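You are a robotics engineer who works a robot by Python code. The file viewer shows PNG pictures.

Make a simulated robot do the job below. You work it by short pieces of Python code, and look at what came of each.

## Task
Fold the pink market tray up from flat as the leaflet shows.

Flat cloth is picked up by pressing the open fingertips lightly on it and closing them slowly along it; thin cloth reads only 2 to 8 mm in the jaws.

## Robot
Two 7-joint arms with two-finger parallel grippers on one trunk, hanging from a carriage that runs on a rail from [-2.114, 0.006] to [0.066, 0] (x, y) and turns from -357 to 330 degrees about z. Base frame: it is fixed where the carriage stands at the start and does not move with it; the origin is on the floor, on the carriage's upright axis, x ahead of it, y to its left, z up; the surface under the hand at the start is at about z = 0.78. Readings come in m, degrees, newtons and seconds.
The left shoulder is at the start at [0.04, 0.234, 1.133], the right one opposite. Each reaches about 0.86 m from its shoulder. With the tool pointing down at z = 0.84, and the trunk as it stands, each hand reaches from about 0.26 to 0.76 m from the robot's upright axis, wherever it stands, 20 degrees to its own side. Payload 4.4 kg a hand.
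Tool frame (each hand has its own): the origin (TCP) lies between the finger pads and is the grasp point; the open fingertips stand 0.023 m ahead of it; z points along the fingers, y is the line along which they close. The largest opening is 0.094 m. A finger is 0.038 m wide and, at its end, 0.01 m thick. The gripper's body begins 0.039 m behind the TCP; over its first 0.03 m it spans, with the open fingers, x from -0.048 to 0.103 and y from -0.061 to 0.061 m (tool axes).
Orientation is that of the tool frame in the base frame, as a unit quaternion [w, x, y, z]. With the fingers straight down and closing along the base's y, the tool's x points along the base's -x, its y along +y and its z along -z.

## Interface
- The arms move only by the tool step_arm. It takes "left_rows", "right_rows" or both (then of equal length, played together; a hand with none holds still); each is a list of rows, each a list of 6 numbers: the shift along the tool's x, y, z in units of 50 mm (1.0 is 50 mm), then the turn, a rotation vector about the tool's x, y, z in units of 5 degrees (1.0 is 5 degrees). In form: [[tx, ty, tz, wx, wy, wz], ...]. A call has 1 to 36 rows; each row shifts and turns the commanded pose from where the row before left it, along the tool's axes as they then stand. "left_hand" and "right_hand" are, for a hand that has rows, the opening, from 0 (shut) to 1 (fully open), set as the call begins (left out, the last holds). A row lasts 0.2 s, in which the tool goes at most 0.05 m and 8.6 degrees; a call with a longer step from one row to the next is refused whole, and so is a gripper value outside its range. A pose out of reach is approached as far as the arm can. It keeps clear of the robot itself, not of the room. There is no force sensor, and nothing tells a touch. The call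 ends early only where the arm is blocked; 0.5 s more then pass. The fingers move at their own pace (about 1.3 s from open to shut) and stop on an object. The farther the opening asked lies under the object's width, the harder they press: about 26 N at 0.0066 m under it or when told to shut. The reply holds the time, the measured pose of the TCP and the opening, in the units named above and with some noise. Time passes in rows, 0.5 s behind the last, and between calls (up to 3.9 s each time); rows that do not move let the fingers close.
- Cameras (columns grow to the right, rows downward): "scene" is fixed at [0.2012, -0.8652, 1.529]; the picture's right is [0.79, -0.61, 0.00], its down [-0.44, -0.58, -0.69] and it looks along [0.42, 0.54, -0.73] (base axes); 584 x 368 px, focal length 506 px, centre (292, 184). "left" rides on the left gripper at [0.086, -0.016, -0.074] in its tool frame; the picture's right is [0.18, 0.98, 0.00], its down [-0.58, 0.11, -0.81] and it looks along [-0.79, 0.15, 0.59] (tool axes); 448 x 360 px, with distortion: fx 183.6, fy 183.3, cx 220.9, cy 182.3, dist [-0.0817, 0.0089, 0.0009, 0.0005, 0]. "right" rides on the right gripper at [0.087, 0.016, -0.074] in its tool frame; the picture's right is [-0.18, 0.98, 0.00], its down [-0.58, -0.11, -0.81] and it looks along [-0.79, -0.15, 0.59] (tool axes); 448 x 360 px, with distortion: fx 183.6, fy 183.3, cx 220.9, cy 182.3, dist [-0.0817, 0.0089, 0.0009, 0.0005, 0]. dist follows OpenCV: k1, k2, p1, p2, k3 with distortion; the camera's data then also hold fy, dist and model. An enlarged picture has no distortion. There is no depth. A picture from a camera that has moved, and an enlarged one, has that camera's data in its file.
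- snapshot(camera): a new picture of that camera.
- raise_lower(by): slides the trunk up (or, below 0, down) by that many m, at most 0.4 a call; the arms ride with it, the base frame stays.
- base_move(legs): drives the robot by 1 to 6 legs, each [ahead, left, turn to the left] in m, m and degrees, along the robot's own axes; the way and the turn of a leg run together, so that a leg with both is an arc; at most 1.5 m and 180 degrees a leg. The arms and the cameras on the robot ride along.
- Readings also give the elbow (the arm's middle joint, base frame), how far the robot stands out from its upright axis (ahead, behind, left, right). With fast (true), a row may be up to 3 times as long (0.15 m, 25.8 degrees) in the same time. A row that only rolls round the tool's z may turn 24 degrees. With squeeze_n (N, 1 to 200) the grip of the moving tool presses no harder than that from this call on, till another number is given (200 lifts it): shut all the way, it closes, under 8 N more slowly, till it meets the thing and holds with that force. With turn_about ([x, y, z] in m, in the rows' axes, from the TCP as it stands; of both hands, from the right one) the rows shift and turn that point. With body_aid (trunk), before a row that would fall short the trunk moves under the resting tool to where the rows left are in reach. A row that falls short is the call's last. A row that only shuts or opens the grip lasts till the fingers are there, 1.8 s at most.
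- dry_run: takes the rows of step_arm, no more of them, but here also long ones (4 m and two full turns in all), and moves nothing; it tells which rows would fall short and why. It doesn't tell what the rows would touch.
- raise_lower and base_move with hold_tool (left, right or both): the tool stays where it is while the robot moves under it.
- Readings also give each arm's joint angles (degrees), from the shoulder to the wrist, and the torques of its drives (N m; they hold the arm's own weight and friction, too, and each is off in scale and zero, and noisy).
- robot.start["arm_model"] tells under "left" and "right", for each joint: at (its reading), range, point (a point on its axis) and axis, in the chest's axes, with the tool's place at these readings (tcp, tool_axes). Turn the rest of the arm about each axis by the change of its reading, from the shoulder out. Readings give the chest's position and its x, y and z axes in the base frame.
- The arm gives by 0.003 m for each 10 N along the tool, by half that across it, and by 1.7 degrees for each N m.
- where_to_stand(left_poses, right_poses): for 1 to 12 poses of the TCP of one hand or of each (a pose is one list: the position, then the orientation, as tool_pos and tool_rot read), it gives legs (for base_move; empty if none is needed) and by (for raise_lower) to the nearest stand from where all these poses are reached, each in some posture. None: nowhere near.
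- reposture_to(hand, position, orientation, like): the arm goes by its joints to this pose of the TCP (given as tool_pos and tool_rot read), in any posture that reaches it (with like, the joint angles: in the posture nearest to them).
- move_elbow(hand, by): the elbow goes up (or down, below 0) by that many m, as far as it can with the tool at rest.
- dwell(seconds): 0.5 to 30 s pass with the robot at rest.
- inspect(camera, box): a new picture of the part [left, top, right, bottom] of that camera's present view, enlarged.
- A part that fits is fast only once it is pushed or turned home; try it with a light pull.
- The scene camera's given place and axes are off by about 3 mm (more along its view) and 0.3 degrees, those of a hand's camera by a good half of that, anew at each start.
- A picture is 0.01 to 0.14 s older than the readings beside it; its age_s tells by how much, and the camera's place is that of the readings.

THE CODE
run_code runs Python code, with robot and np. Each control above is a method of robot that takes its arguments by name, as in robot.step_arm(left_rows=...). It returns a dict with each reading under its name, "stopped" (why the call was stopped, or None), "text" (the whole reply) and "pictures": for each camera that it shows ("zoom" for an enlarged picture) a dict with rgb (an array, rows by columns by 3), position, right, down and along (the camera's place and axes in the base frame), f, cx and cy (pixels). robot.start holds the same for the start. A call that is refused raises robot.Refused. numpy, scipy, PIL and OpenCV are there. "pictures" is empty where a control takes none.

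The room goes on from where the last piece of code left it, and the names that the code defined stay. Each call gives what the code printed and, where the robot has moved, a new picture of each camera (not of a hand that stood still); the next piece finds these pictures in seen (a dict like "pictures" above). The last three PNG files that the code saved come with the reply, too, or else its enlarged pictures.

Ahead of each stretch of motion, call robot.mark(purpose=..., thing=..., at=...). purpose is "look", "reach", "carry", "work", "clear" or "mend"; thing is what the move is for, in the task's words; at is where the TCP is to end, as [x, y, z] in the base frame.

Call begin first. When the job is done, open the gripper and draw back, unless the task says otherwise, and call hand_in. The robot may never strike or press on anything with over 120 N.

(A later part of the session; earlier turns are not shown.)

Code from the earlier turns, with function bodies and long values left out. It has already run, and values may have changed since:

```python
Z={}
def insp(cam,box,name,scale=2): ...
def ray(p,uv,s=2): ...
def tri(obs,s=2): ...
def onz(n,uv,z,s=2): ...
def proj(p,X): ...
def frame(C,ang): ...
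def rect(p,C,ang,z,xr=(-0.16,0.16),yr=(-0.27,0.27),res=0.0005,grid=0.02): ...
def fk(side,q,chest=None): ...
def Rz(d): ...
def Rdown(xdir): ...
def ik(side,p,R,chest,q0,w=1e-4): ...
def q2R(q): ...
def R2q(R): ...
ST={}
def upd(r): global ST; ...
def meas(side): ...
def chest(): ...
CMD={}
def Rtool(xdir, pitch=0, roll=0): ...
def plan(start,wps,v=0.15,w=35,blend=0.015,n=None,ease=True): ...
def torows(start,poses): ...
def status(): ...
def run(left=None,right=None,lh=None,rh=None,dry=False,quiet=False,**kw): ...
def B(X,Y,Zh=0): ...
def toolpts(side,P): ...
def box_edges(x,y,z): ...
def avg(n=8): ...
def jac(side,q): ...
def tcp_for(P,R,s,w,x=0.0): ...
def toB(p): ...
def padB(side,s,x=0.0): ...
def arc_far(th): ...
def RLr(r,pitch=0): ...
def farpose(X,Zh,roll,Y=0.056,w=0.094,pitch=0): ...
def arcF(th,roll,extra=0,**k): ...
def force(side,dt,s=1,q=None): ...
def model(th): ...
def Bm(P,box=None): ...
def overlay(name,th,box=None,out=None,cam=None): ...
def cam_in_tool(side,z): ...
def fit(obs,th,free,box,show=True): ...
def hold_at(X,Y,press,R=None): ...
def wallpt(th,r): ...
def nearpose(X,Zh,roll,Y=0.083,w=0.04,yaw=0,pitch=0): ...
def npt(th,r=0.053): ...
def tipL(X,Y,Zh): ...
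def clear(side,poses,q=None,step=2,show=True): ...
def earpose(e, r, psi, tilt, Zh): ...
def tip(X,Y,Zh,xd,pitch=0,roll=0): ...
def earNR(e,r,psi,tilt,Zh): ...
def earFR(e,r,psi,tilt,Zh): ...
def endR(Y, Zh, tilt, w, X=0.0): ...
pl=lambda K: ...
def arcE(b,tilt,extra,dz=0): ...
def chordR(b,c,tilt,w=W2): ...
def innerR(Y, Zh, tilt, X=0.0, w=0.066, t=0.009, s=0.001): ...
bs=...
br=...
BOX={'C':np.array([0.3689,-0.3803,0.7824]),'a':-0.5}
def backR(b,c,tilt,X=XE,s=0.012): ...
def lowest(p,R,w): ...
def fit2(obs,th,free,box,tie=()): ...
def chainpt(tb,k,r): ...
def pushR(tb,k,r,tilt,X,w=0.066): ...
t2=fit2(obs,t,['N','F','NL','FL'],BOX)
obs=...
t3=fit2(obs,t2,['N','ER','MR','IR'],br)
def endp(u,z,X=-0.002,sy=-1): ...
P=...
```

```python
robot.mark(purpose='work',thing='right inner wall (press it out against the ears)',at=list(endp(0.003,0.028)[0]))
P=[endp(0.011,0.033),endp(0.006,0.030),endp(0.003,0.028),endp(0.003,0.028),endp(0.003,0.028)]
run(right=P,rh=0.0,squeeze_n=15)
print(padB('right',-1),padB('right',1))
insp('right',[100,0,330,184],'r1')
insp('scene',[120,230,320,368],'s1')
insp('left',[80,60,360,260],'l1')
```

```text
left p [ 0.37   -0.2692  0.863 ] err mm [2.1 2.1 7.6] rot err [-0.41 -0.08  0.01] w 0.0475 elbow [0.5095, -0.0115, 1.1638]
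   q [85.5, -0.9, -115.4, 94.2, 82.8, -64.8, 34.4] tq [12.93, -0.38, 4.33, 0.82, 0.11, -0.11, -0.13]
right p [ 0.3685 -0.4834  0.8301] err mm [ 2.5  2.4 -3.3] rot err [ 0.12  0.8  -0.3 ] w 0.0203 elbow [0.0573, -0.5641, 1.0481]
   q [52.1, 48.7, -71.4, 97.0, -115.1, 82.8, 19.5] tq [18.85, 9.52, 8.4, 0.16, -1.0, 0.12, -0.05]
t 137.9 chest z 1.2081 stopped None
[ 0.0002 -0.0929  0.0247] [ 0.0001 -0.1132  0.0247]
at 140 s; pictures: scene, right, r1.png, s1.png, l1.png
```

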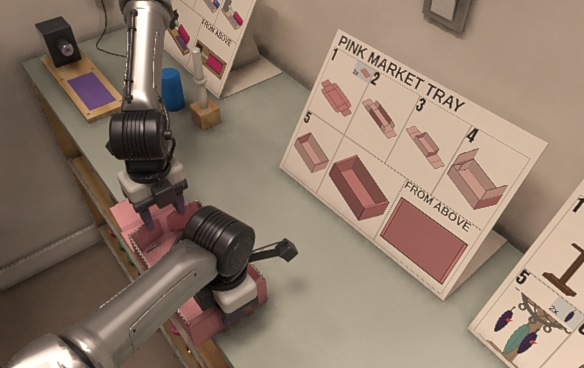

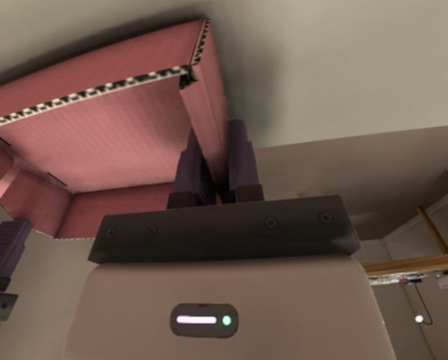

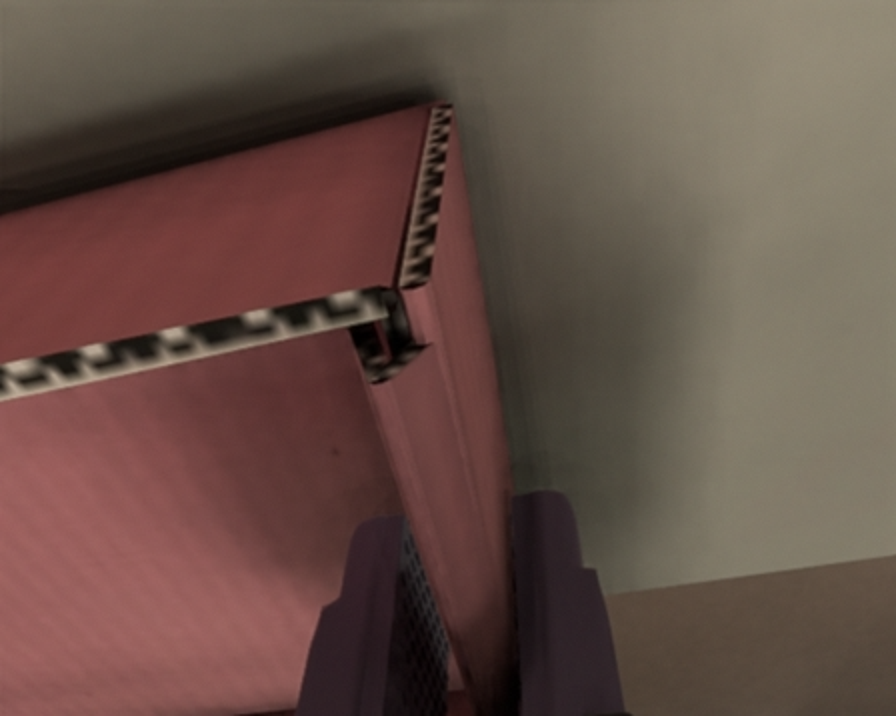

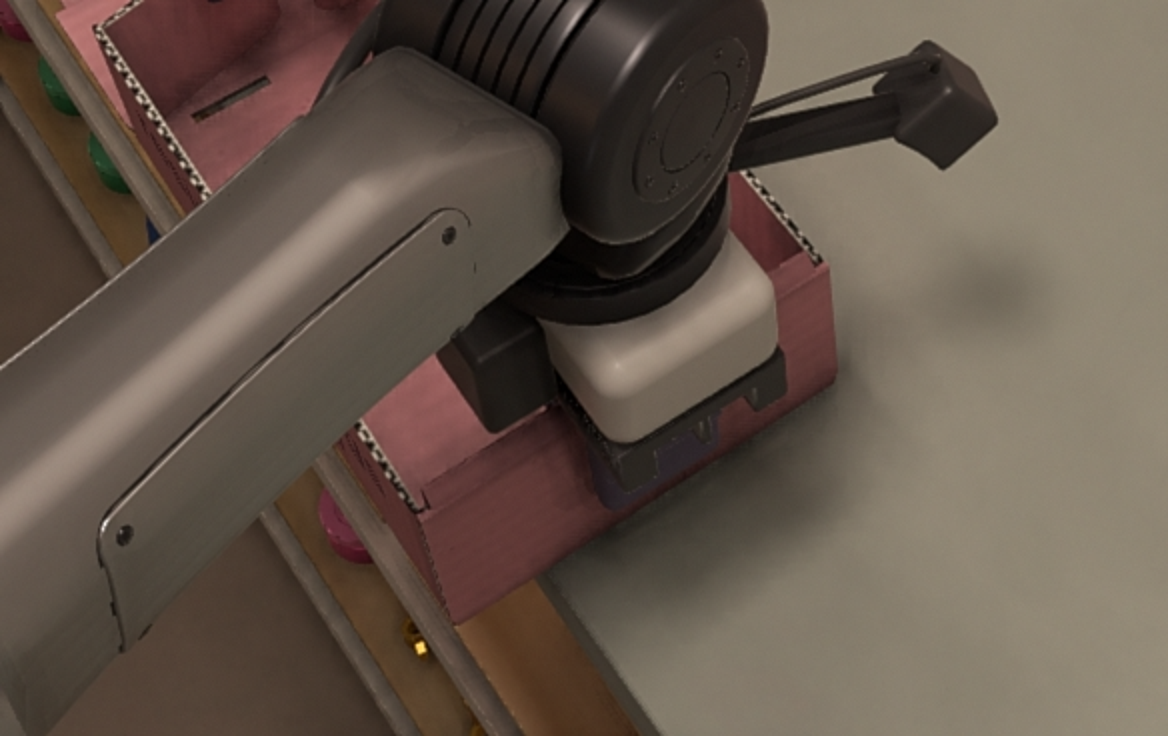

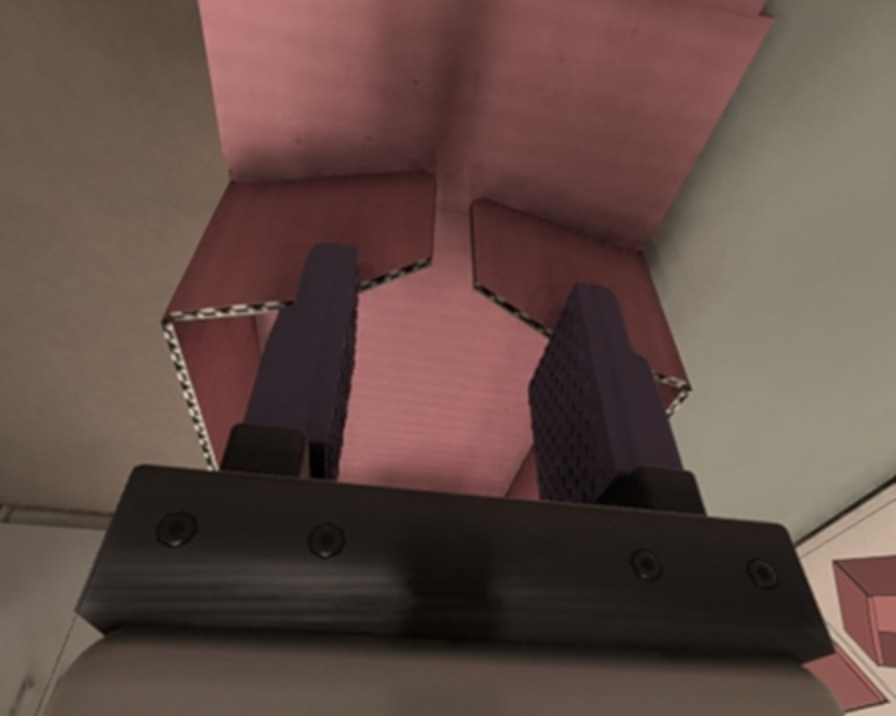

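```python
r=robot.snapshot(camera='right'); print(r['text'])
insp('right',[150,30,260,150],'r2')
insp('right',[150,120,260,215],'r3')
```

```text
taken
at 142 s; pictures: r2.png, r3.png
```

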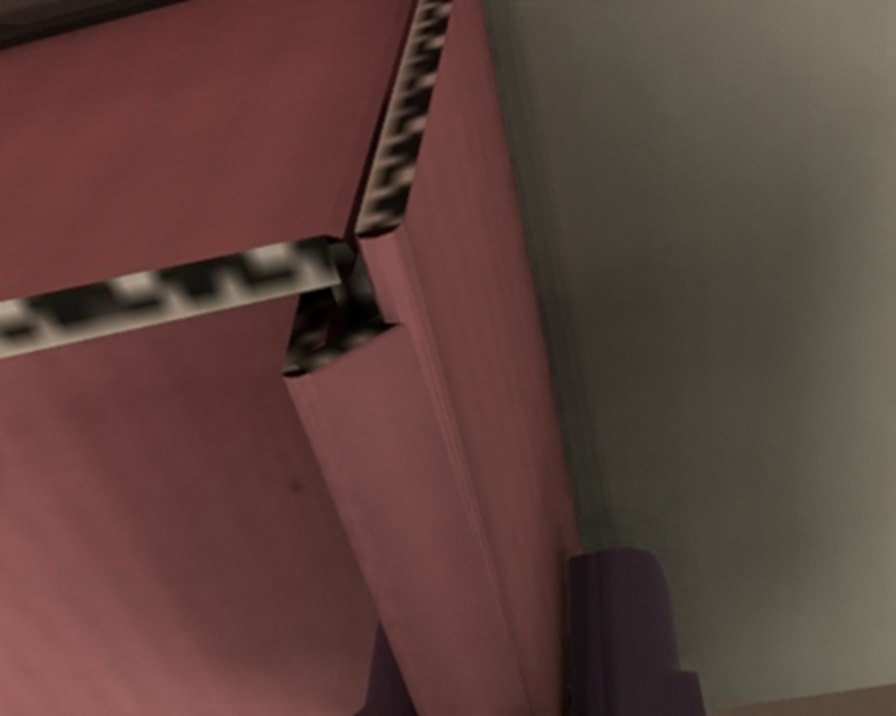

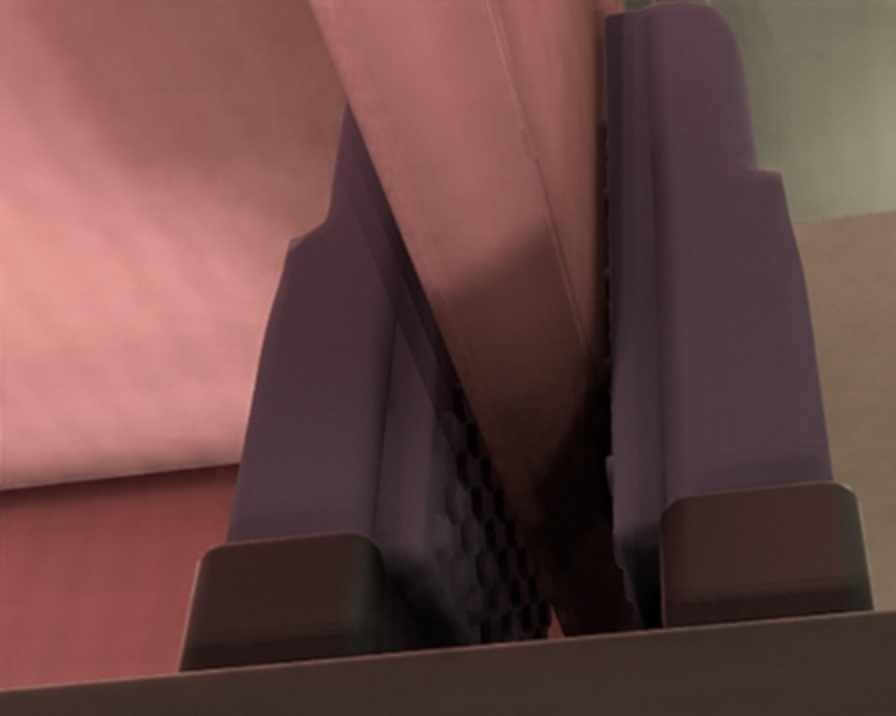

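```python
upd(robot.dwell(seconds=0.5)); status(); print(padB('right',-1),padB('right',1))
insp('right',[150,0,260,150],'r2')
insp('scene',[160,270,280,368],'s2')
```

```text
left p [ 0.37   -0.2691  0.8628] err mm [2.1 2.2 7.4] rot err [-0.32  0.    0.01] w 0.0469 elbow [0.5137, -0.0105, 1.1647]
   q [85.5, -0.9, -115.5, 94.3, 82.9, -64.9, 34.5] tq [13.75, -0.8, 5.51, 0.24, -0.25, 0.5, -0.08]
right p [ 0.3681 -0.4876  0.8325] err mm [ 2.1 -1.8 -0.9] rot err [-0.23  0.8  -0.3 ] w 0.0092 elbow [0.0593, -0.5603, 1.0511]
   q [52.2, 48.9, -71.4, 96.9, -115.2, 83.0, 19.3] tq [17.45, 4.87, 7.82, 3.09, 0.44, -0.43, 0.01]
t 142.3 chest z 1.2081 stopped None
[-0.0002 -0.1028  0.0271] [-0.0002 -0.112   0.0271]
at 142 s; pictures: scene, right, r2.png, s2.png
```

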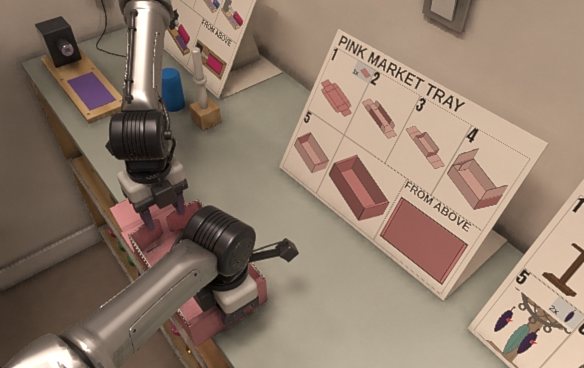

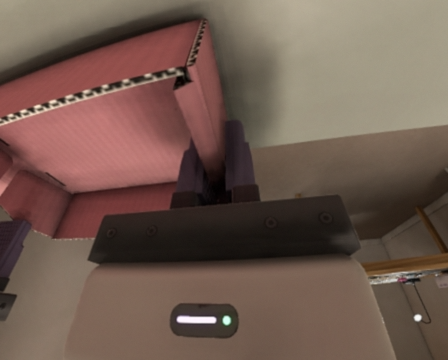

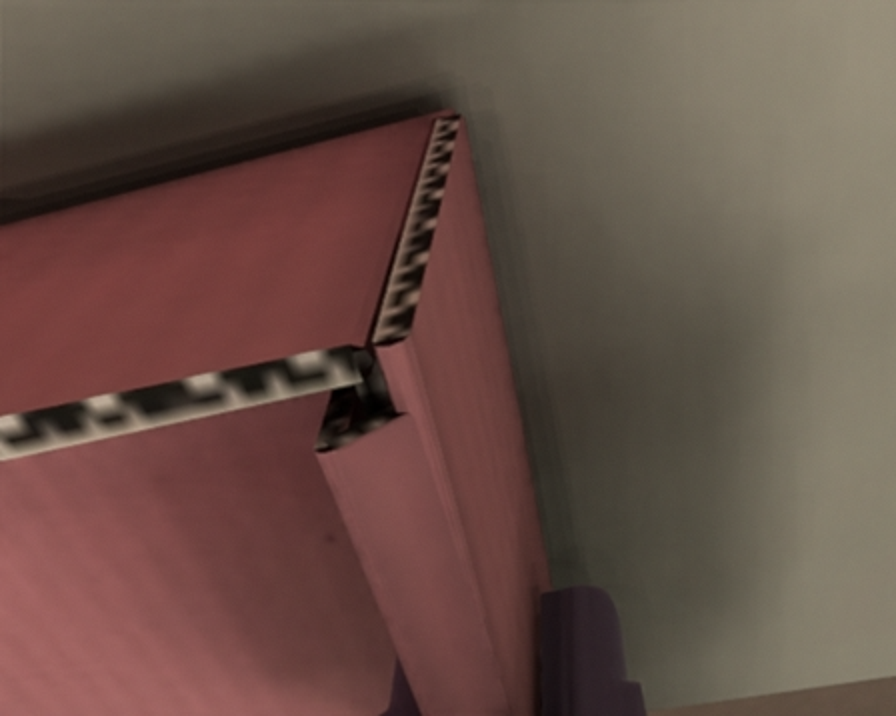

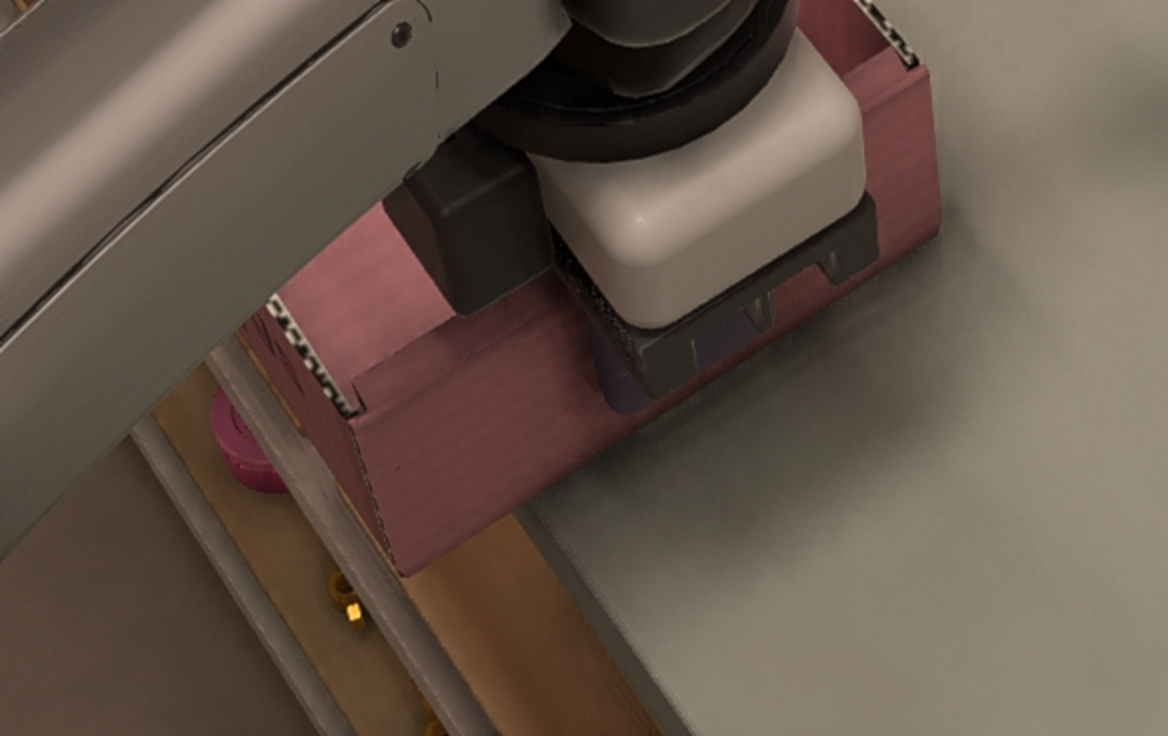

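```python
print(ST.get('text'))
robot.mark(purpose='work',thing='right inner wall (press its top down so the tabs drop into the slots)',at=list(endp(0.002,0.016)[0]))
P=[endp(0.002,0.024),endp(0.002,0.020),endp(0.002,0.016),endp(0.002,0.014)]
r=run(right=P)
print(r['text'])
print(padB('right',-1),padB('right',1))
insp('right',[150,0,260,150],'r2')
insp('scene',[160,270,280,368],'s2')
```

```text
time: 142.3
left_tool_pos: [0.37, -0.2691, 0.8628]
left_tool_rot: [0.002, 0.71, 0.704, -0.002]
left_gripper_width: 0.0469
left_joint angles: [85.5, -0.9, -115.5, 94.3, 82.9, -64.9, 34.5]
left_joint torques: [13.75, -0.8, 5.51, 0.24, -0.25, 0.5, -0.08]
left_elbow: [0.5137, -0.0105, 1.1647]
right_tool_pos: [0.3681, -0.4876, 0.8325]
right_tool_rot: [0.002, 1.0, -0.007, -0.007]
right_gripper_width: 0.0092
right_joint angles: [52.2, 48.9, -71.4, 96.9, -115.2, 83.0, 19.3]
right_joint torques: [17.45, 4.87, 7.82, 3.09, 0.44, -0.43, 0.01]
right_elbow: [0.0593, -0.5603, 1.0511]
trunk travel left (down, up): [-0.426, 0.344]
robot x, y, heading: [0.0581, -0.0006, -27.0]
stands out: [0.616, 0.094, 0.3, 0.576]
chest position: [0.0552, -0.0019, 1.2081]
chest axes: [[0.8896, -0.4566, 0.0006], [0.4566, 0.8896, -0.0003], [-0.0004, 0.0005, 1.0]]
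left p [ 0.3698 -0.2725  0.8634] err mm [ 1.9 -1.2  8. ] rot err [-0.32  0.    0.01] w 0.047 elbow [0.5137, -0.0105, 1.1647]
   q [85.5, -0.9, -115.5, 94.2, 82.9, -64.8, 34.5] tq [14.05, -0.28, 5.27, 0.39, -0.18, 0.25, -0.07]
right p [ 0.3705 -0.4892  0.8224] err mm [ 4.5 -2.4  3. ] rot err [-0.34  0.57 -0.42] w 0.0088 elbow [0.0597, -0.5607, 1.0472]
   q [51.6, 48.4, -71.6, 95.8, -115.7, 82.0, 18.8] tq [11.19, 5.68, 3.92, -0.58, -0.27, -0.57, 0.19]
t 143.6 chest z 1.2086 stopped None
time: 143.6
left_tool_pos: [0.3698, -0.2725, 0.8634]
left_tool_rot: [0.002, 0.71, 0.704, -0.002]
left_gripper_width: 0.047
left_joint angles: [85.5, -0.9, -115.5, 94.2, 82.9, -64.8, 34.5]
left_joint torques: [14.05, -0.28, 5.27, 0.39, -0.18, 0.25, -0.07]
left_elbow: [0.5137, -0.0105, 1.1647]
right_tool_pos: [0.3705, -0.4892, 0.8224]
right_tool_rot: [0.003, 1.0, -0.008, -0.005]
right_gripper_width: 0.0088
right_joint angles: [51.6, 48.4, -71.6, 95.8, -115.7, 82.0, 18.8]
right_joint torques: [11.19, 5.68, 3.92, -0.58, -0.27, -0.57, 0.19]
right_elbow: [0.0597, -0.5607, 1.0472]
right joints allow a turn about the tool's z of: [190.0, -190.0]
trunk travel left (down, up): [-0.426, 0.344]
robot x, y, heading: [0.0581, -0.0006, -27.0]
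stands out: [0.617, 0.094, 0.3, 0.574]
chest position: [0.0537, -0.0023, 1.2086]
chest axes: [[0.8897, -0.4566, 0.001], [0.4566, 0.8897, -0.0005], [-0.0007, 0.0009, 1.0]]
[ 0.0024 -0.1046  0.017 ] [ 0.0023 -0.1134  0.017 ]
at 144 s; pictures: scene, right, r2.png, s2.png
```

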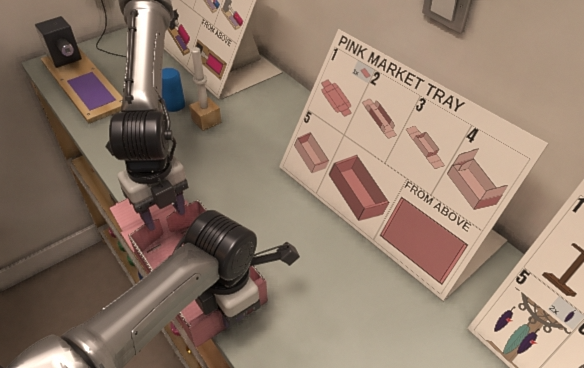

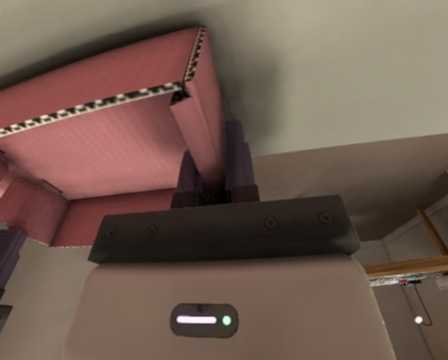

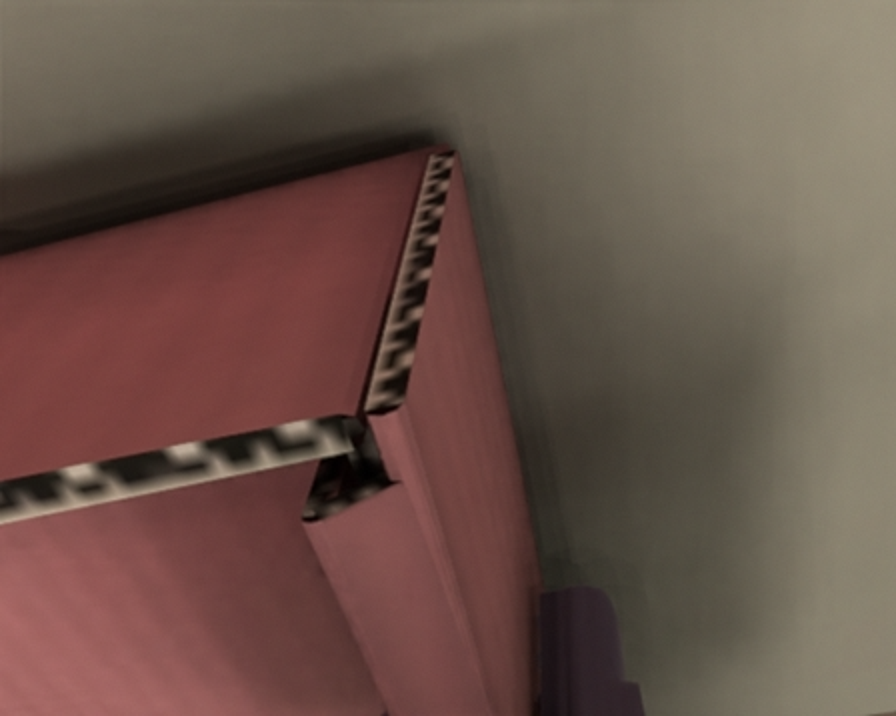

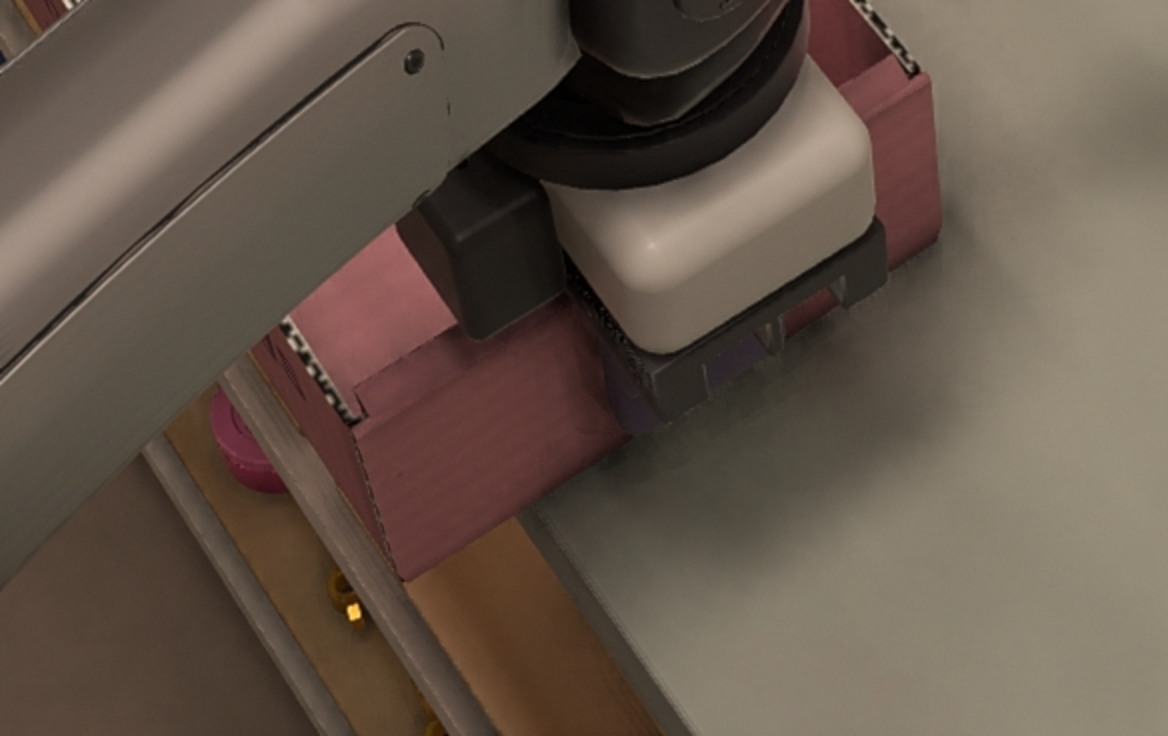

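```python
def onX(name,uv,X,box=BOX):
    p=Z[name];u,v=np.array(uv)/2
    d=p['along']+p['right']*(u-p['cx'])/p['f']+p['down']*(v-p['cy'])/p['f']
    o=toB(p['position']);e=toB(p['position']+d)-o
    return o+e*(X-o[0])/e[0]
insp('right',[160,70,215,115],'r3')
for n,uv,X in [('E bottom',(443,152),.0685),('E top',(385,410),.0685),('rim out',(398,483),.064),('rim in',(306,517),.064)]:
    print(n,onX('r2',uv,X))
```

```text
E bottom [ 0.0685 -0.1133  0.0142]
E top [ 0.0685 -0.1128  0.0674]
rim out [ 0.064  -0.112   0.0672]
rim in [ 0.064  -0.1061  0.0692]
at 144 s; pictures: r3.png
```

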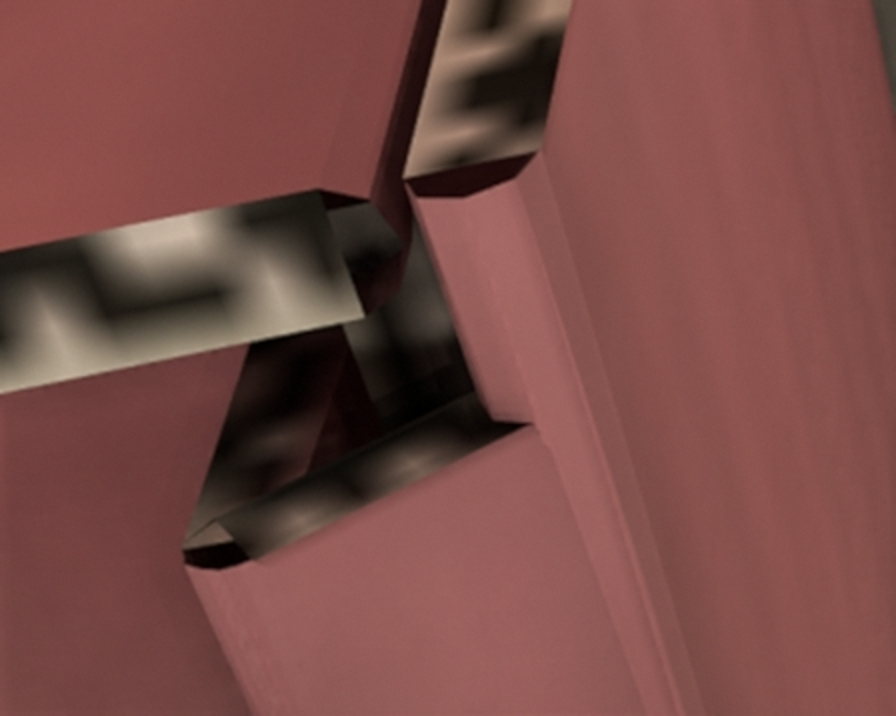

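```python
for X in (0.0615,0.0625):
  A=[onX('r3',uv,X) for uv in [(215,520),(475,392),(250,560),(535,425),(183,548),(248,345)]]
  print([x.round(4) for x in A])
  for i in (0,2):
    d=A[i]-A[i+1];print(np.degrees(np.arctan2(d[2],d[1])),np.linalg.norm(d))
  d=A[4]-A[5];print('inner wall',np.degrees(np.arctan2(d[2],d[1])))
print([onX('r3',uv,0.0655).round(4) for uv in [(0,250),(318,190)]])
print(toB(Z['r3']['position']))
```

```text
[array([ 0.0615, -0.1044,  0.0635]), array([ 0.0615, -0.1096,  0.0604]), array([ 0.0615, -0.1054,  0.0653]), array([ 0.0615, -0.1111,  0.0622]), array([ 0.0615, -0.1038,  0.0644]), array([ 0.0615, -0.104 ,  0.0564])]
30.406973276645367 0.006073717430837657
28.352453723270727 0.0064341373000529984
inner wall 88.92779293844704
[array([ 0.0625, -0.1051,  0.0654]), array([ 0.0625, -0.1102,  0.0625]), array([ 0.0625, -0.1061,  0.0672]), array([ 0.0625, -0.1116,  0.0642]), array([ 0.0625, -0.1046,  0.0662]), array([ 0.0625, -0.1047,  0.0586])]
30.406973276645488 0.0058470099423895035
28.35245372327075 0.006193976784810774
inner wall 88.92779293844697
[array([ 0.0655, -0.1007,  0.0591]), array([ 0.0655, -0.1076,  0.0594])]
[ 0.0883 -0.1246  0.1151]
at 144 s; pictures: none, as the robot has not moved
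```

```python
robot.mark(purpose='work',thing='right inner wall (press its top down so the tabs drop into the slots)',at=list(endp(0.002,0.002)[0]))
P=[endp(0.002,z,X=-0.004) for z in (0.010,0.005,0.001,-0.002,-0.004)]
r=run(right=P,squeeze_n=9)
print(padB('right',-1),padB('right',1))
insp('right',[150,0,260,150],'r2')
insp('right',[155,85,210,130],'r3')
insp('scene',[160,270,280,368],'s2')
```

```text
left p [ 0.3699 -0.2728  0.8634] err mm [ 2.  -1.5  8. ] rot err [-0.32  0.    0.01] w 0.0469 elbow [0.5109, -0.0115, 1.1662]
   q [85.5, -0.9, -115.5, 94.2, 82.8, -64.8, 34.5] tq [14.12, -0.18, 5.24, 0.37, -0.11, 0.22, -0.13]
right p [ 0.3684 -0.4887  0.809 ] err mm [ 4.4 -1.9  7.6] rot err [-0.34  0.   -0.19] w 0.0091 elbow [0.0548, -0.5582, 1.041]
   q [50.3, 48.1, -71.9, 94.7, -117.0, 79.9, 18.4] tq [9.78, 6.12, 2.43, -1.33, -0.39, -0.24, -0.06]
t 144.8 chest z 1.2087 stopped None
[ 0.0005 -0.104   0.0036] [ 0.0004 -0.1131  0.0036]
at 145 s; pictures: scene, right, r2.png, r3.png, s2.png
```

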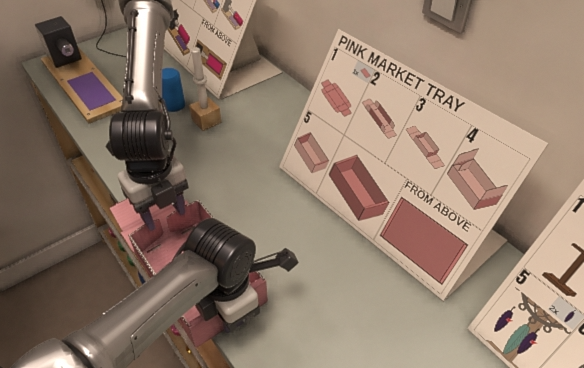

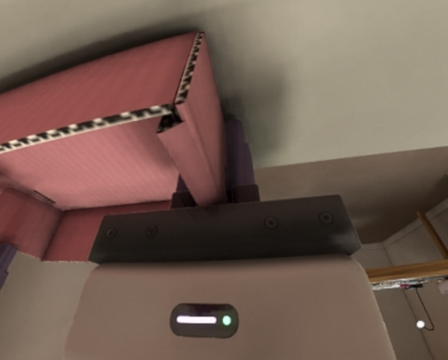

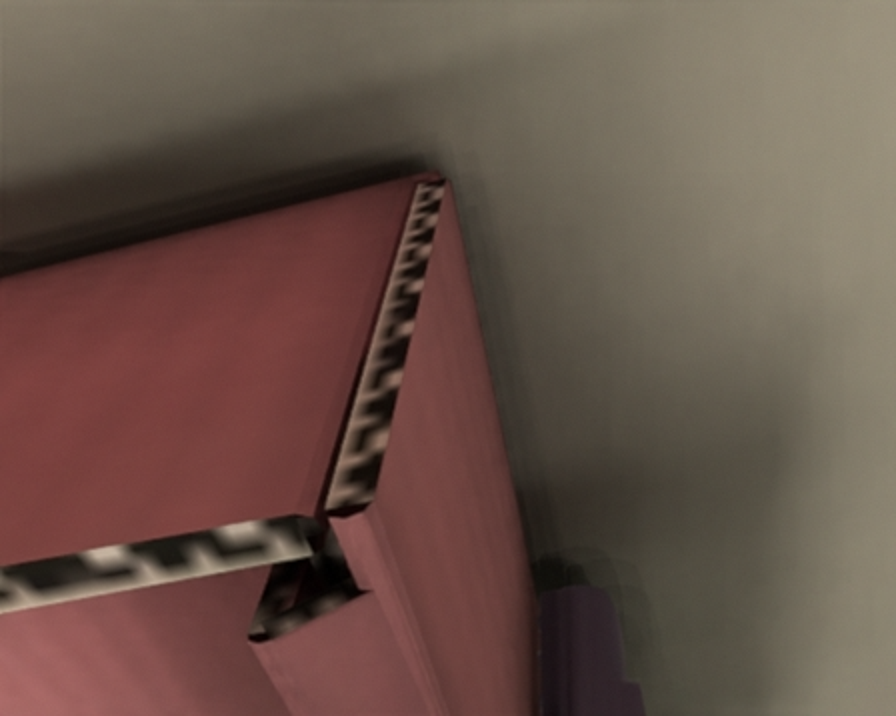

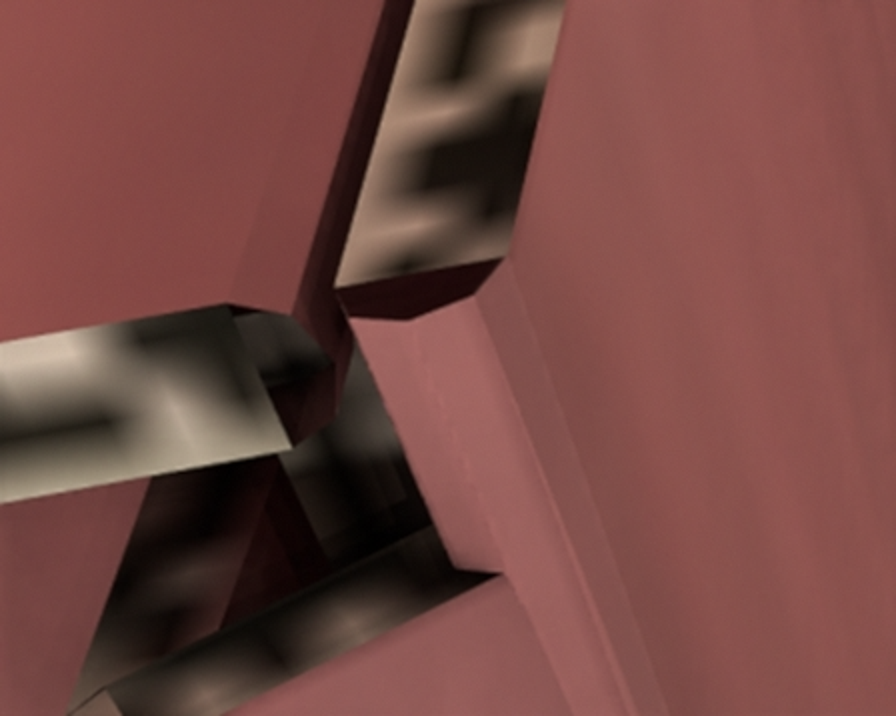

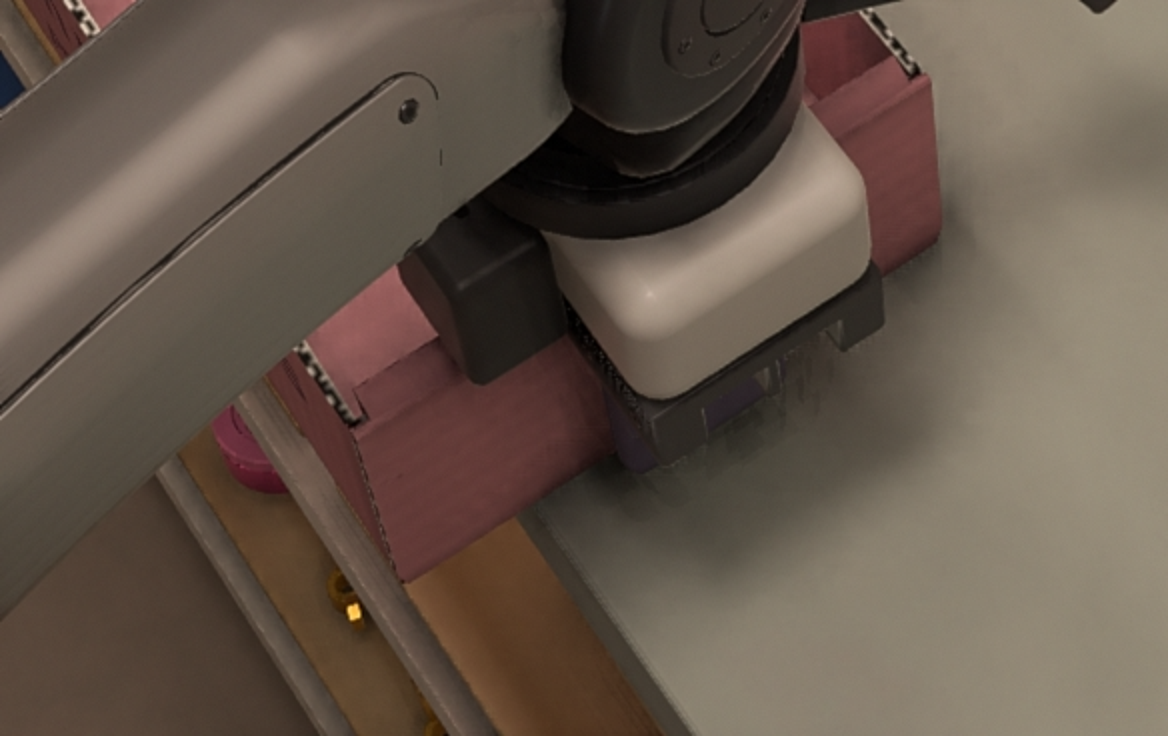

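```python
insp('right',[150,90,205,140],'r3')
insp('right',[170,20,225,70],'r4')
insp('left',[100,0,400,200],'l1')
```

```text
at 145 s; pictures: r3.png, r4.png, l1.png
```

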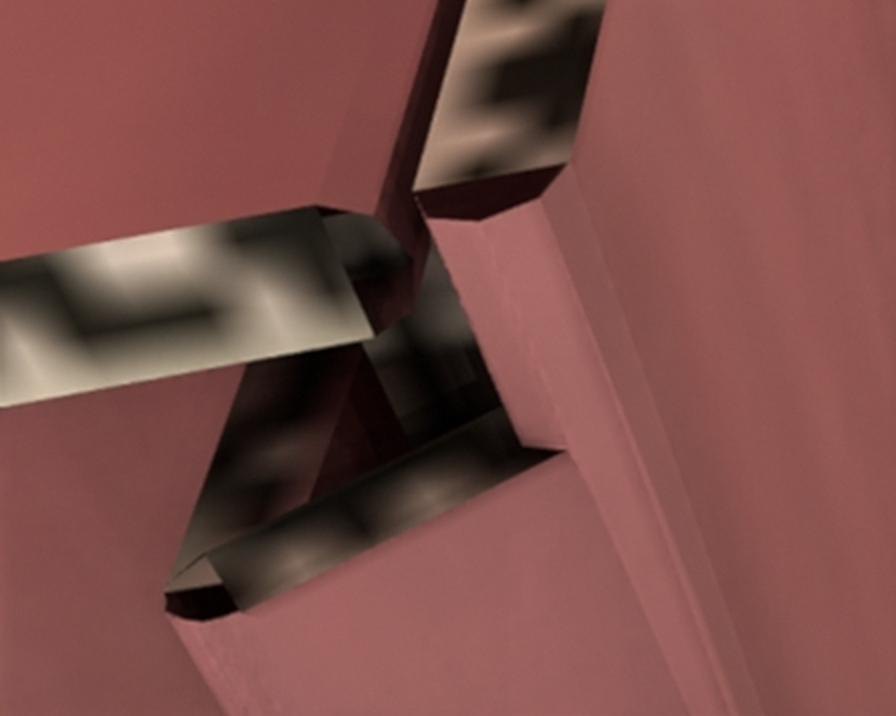

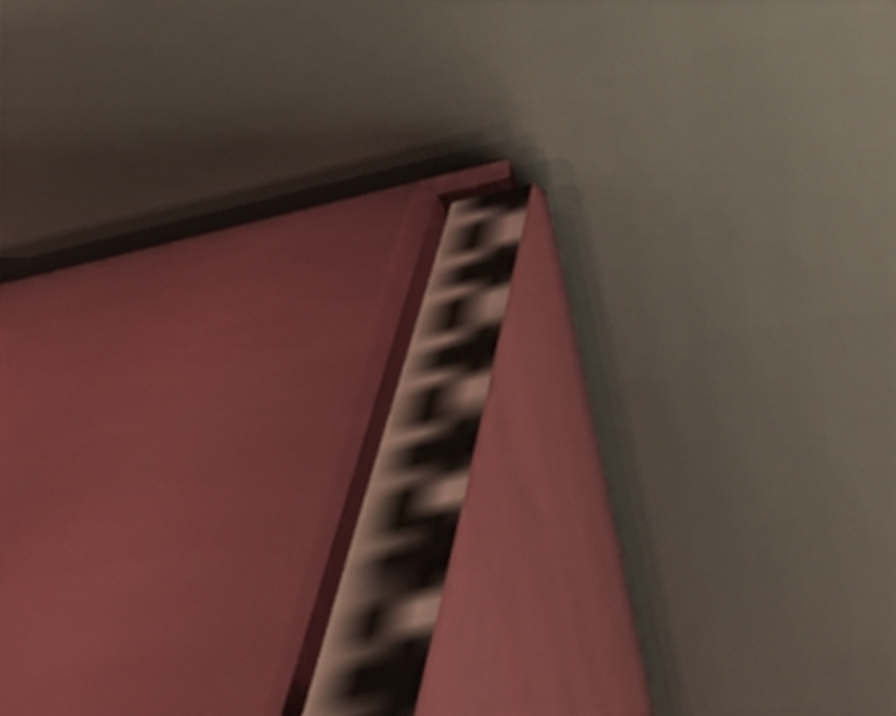

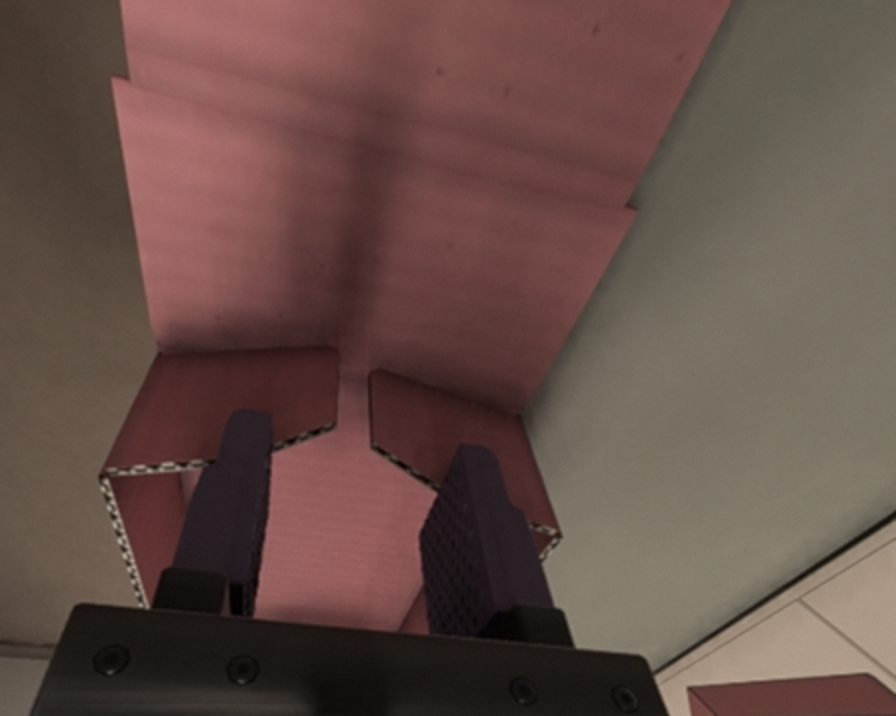

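```python
for X in (0.0655,0.066,0.0665,0.067):
    print(X,'E bottom',onX('r4',(452,201),X).round(4),onX('r4',(533,185),X).round(4),'E top',onX('r3',(415,190),X).round(4),onX('r3',(567,163),X).round(4))
for X in (0.0615,0.0625):
  A=[onX('r3',uv,X) for uv in [(205,555),(495,405),(240,610),(565,452),(165,592),(247,365)]]
  print([x.round(4) for x in A])
  for i in (0,2):
    d=A[i]-A[i+1];print(np.degrees(np.arctan2(d[2],d[1])),np.linalg.norm(d))
  d=A[4]-A[5];print('inner wall',np.degrees(np.arctan2(d[2],d[1])))
def onZ(name,uv,z):
    p=Z[name];u,v=np.array(uv)/2
    d=p['along']+p['right']*(u-p['cx'])/p['f']+p['down']*(v-p['cy'])/p['f']
    o=toB(p['position']);e=toB(p['position']+d)-o
    return o+e*(z-o[2])/e[2]
for uv in [(160,350),(523,415),(112,77),(637,209),(130,80),(627,206),(135,55),(640,180)]: print(uv,onZ('l1',uv,0).round(4))
```

```text
0.0655 E bottom [ 0.0655 -0.1092 -0.0044] [ 0.0655 -0.1123 -0.0038] E top [ 0.0655 -0.1088  0.0594] [ 0.0655 -0.1116  0.0594]
0.066 E bottom [ 0.066  -0.1096 -0.0019] [ 0.066  -0.1126 -0.0013] E top [ 0.066  -0.1091  0.0604] [ 0.066  -0.1119  0.0604]
0.0665 E bottom [ 0.0665 -0.1099  0.0006] [ 0.0665 -0.1129  0.0012] E top [ 0.0665 -0.1095  0.0613] [ 0.0665 -0.1122  0.0614]
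0.067 E bottom [ 0.067  -0.1103  0.0031] [ 0.067  -0.1132  0.0036] E top [ 0.067  -0.1099  0.0623] [ 0.067  -0.1125  0.0624]
[array([ 0.0615, -0.1036,  0.0632]), array([ 0.0615, -0.1088,  0.06  ]), array([ 0.0615, -0.1047,  0.0651]), array([ 0.0615, -0.1104,  0.0619]), array([ 0.0615, -0.103 ,  0.0641]), array([ 0.0615, -0.1032,  0.0571])]
31.62560806559245 0.006118301995159394
28.57158847714837 0.006556046275747506
inner wall 88.56076283212332
[array([ 0.0625, -0.1044,  0.0647]), array([ 0.0625, -0.1094,  0.0616]), array([ 0.0625, -0.1055,  0.0665]), array([ 0.0625, -0.111 ,  0.0635]), array([ 0.0625, -0.1039,  0.0656]), array([ 0.0625, -0.104 ,  0.0588])]
31.625608065592534 0.005876344500884076
28.57158847714832 0.006296777522670592
inner wall 88.56076283212325
(160, 350) [-0.0655  0.1013  0.    ]
(523, 415) [0.0675 0.1003 0.    ]
(112, 77) [-0.0671  0.1661  0.    ]
(637, 209) [0.0674 0.1661 0.    ]
(130, 80) [-0.0632  0.1663  0.    ]
(627, 206) [0.0643 0.1662 0.    ]
(135, 55) [-0.0613  0.1706  0.    ]
(640, 180) [0.0641 0.1718 0.    ]
at 145 s; pictures: none, as the robot has not moved
```

```python
insp('scene',[95,190,175,245],'s2')
insp('scene',[135,225,215,275],'s3')
insp('right',[0,150,80,215],'r5')
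```

```text
at 145 s; pictures: s2.png, s3.png, r5.png
```

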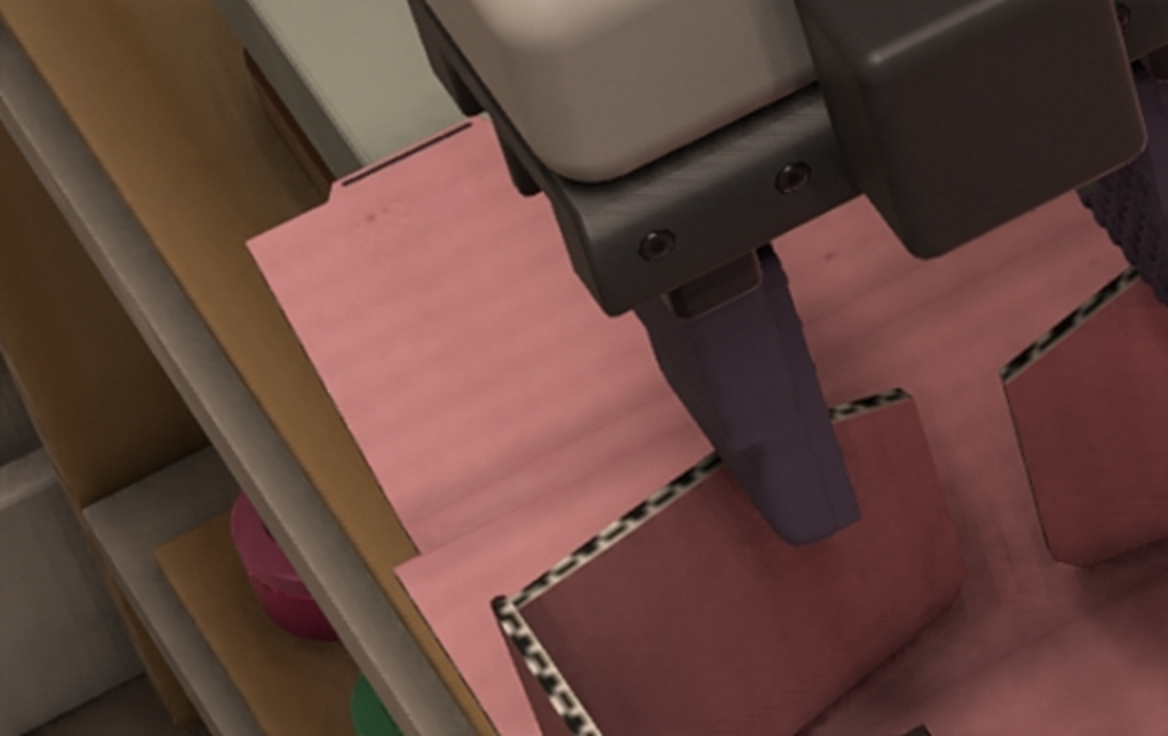

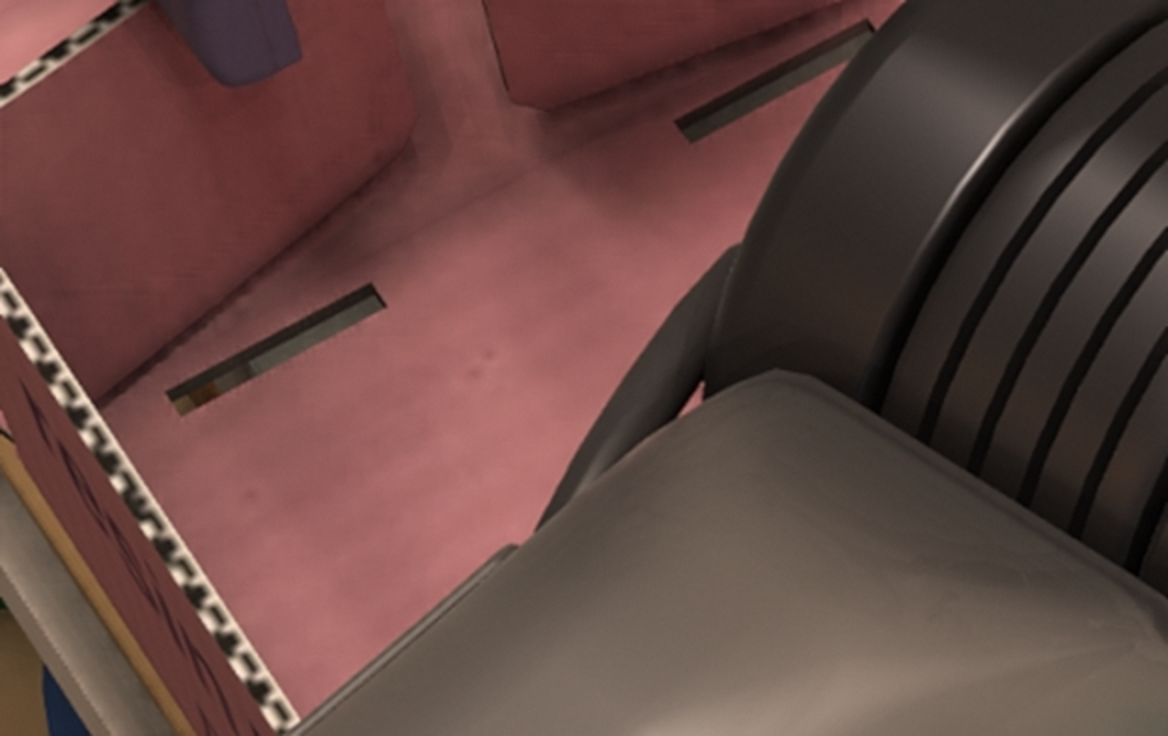

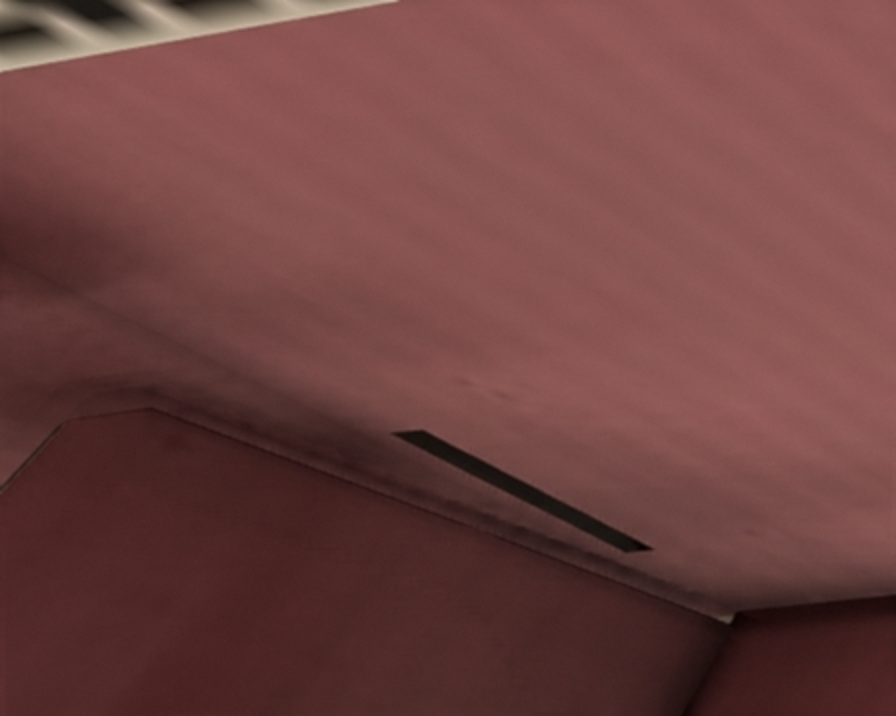

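```python
for n,uv in [('notch',(395,570)),('notch in',(420,553)),('I corner',(247,242)),('tab base',(328,200)),('tab tip',(335,180)),('tab tip2',(478,114)),('line',(345,184)),('crease2',(480,490))]: print(n,onZ('s2',uv,0).round(4))
for uv in [(165,394),(373,283),(387,305),(182,416),(360,262),(530,172),(675,122),(692,143),(100,408)]: print(uv,onZ('s3',uv,0).round(4))
for uv in [(392,434),(423,430),(654,548),(625,552),(725,622),(0,258),(200,352)]: print(uv,onZ('r5',uv,0).round(4))
```

```text
notch [-0.0678  0.1692  0.    ]
notch in [-0.0638  0.1699  0.    ]
I corner [-0.0599  0.2386  0.    ]
tab base [-0.0472  0.2391  0.    ]
tab tip [-0.0448  0.2421  0.    ]
tab tip2 [-0.0226  0.2416  0.    ]
line [-0.0439  0.2405  0.    ]
crease2 [-0.0524  0.1754  0.    ]
(165, 394) [-0.0494  0.1007  0.    ]
(373, 283) [-0.0211  0.1005  0.    ]
(387, 305) [-0.0213  0.0964 -0.    ]
(182, 416) [-0.0492  0.0964  0.    ]
(360, 262) [-0.0209  0.1045  0.    ]
(530, 172) [ 0.0028  0.1043 -0.    ]
(675, 122) [0.0213 0.1003 0.    ]
(692, 143) [0.0214 0.096  0.    ]
(100, 408) [-0.0568  0.1036  0.    ]
(392, 434) [-0.023  0.104  0.   ]
(423, 430) [-0.023   0.0997  0.    ]
(654, 548) [-0.0508  0.0995  0.    ]
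(625, 552) [-0.0509  0.1041  0.    ]
(725, 622) [-0.07    0.1094  0.    ]
(0, 258) [0.0098 0.1082 0.    ]
(200, 352) [-0.0063  0.1071  0.    ]
at 145 s; pictures: none, as the robot has not moved
```

```python
robot.mark(purpose='work',thing='right inner wall (press it out against the ears, top down)',at=list(endp(0.002,0.001)[0]))
r=run(right=[CMD['right']]*3,rh=0.0,squeeze_n=200)
print(padB('right',-1),padB('right',1))
insp('right',[150,90,205,140],'r3')
```

```text
left p [ 0.3699 -0.2728  0.8634] err mm [ 2.  -1.5  8. ] rot err [-0.32  0.    0.01] w 0.0463 elbow [0.5109, -0.012, 1.1641]
   q [85.5, -0.9, -115.5, 94.2, 82.8, -64.8, 34.5] tq [14.0, -0.62, 4.94, 0.41, -0.13, 0.22, -0.11]
right p [ 0.3685 -0.4888  0.8087] err mm [ 4.5 -2.   7.3] rot err [-0.34  0.   -0.3 ] w 0.0086 elbow [0.0548, -0.5582, 1.041]
   q [50.3, 48.1, -71.9, 94.7, -117.0, 79.9, 18.5] tq [10.71, 5.87, 2.69, -1.34, -0.06, 0.28, 0.02]
t 145.5 chest z 1.2085 stopped None
[ 0.0006 -0.1043  0.0033] [ 0.0005 -0.1129  0.0033]
at 146 s; pictures: scene, r3.png
```

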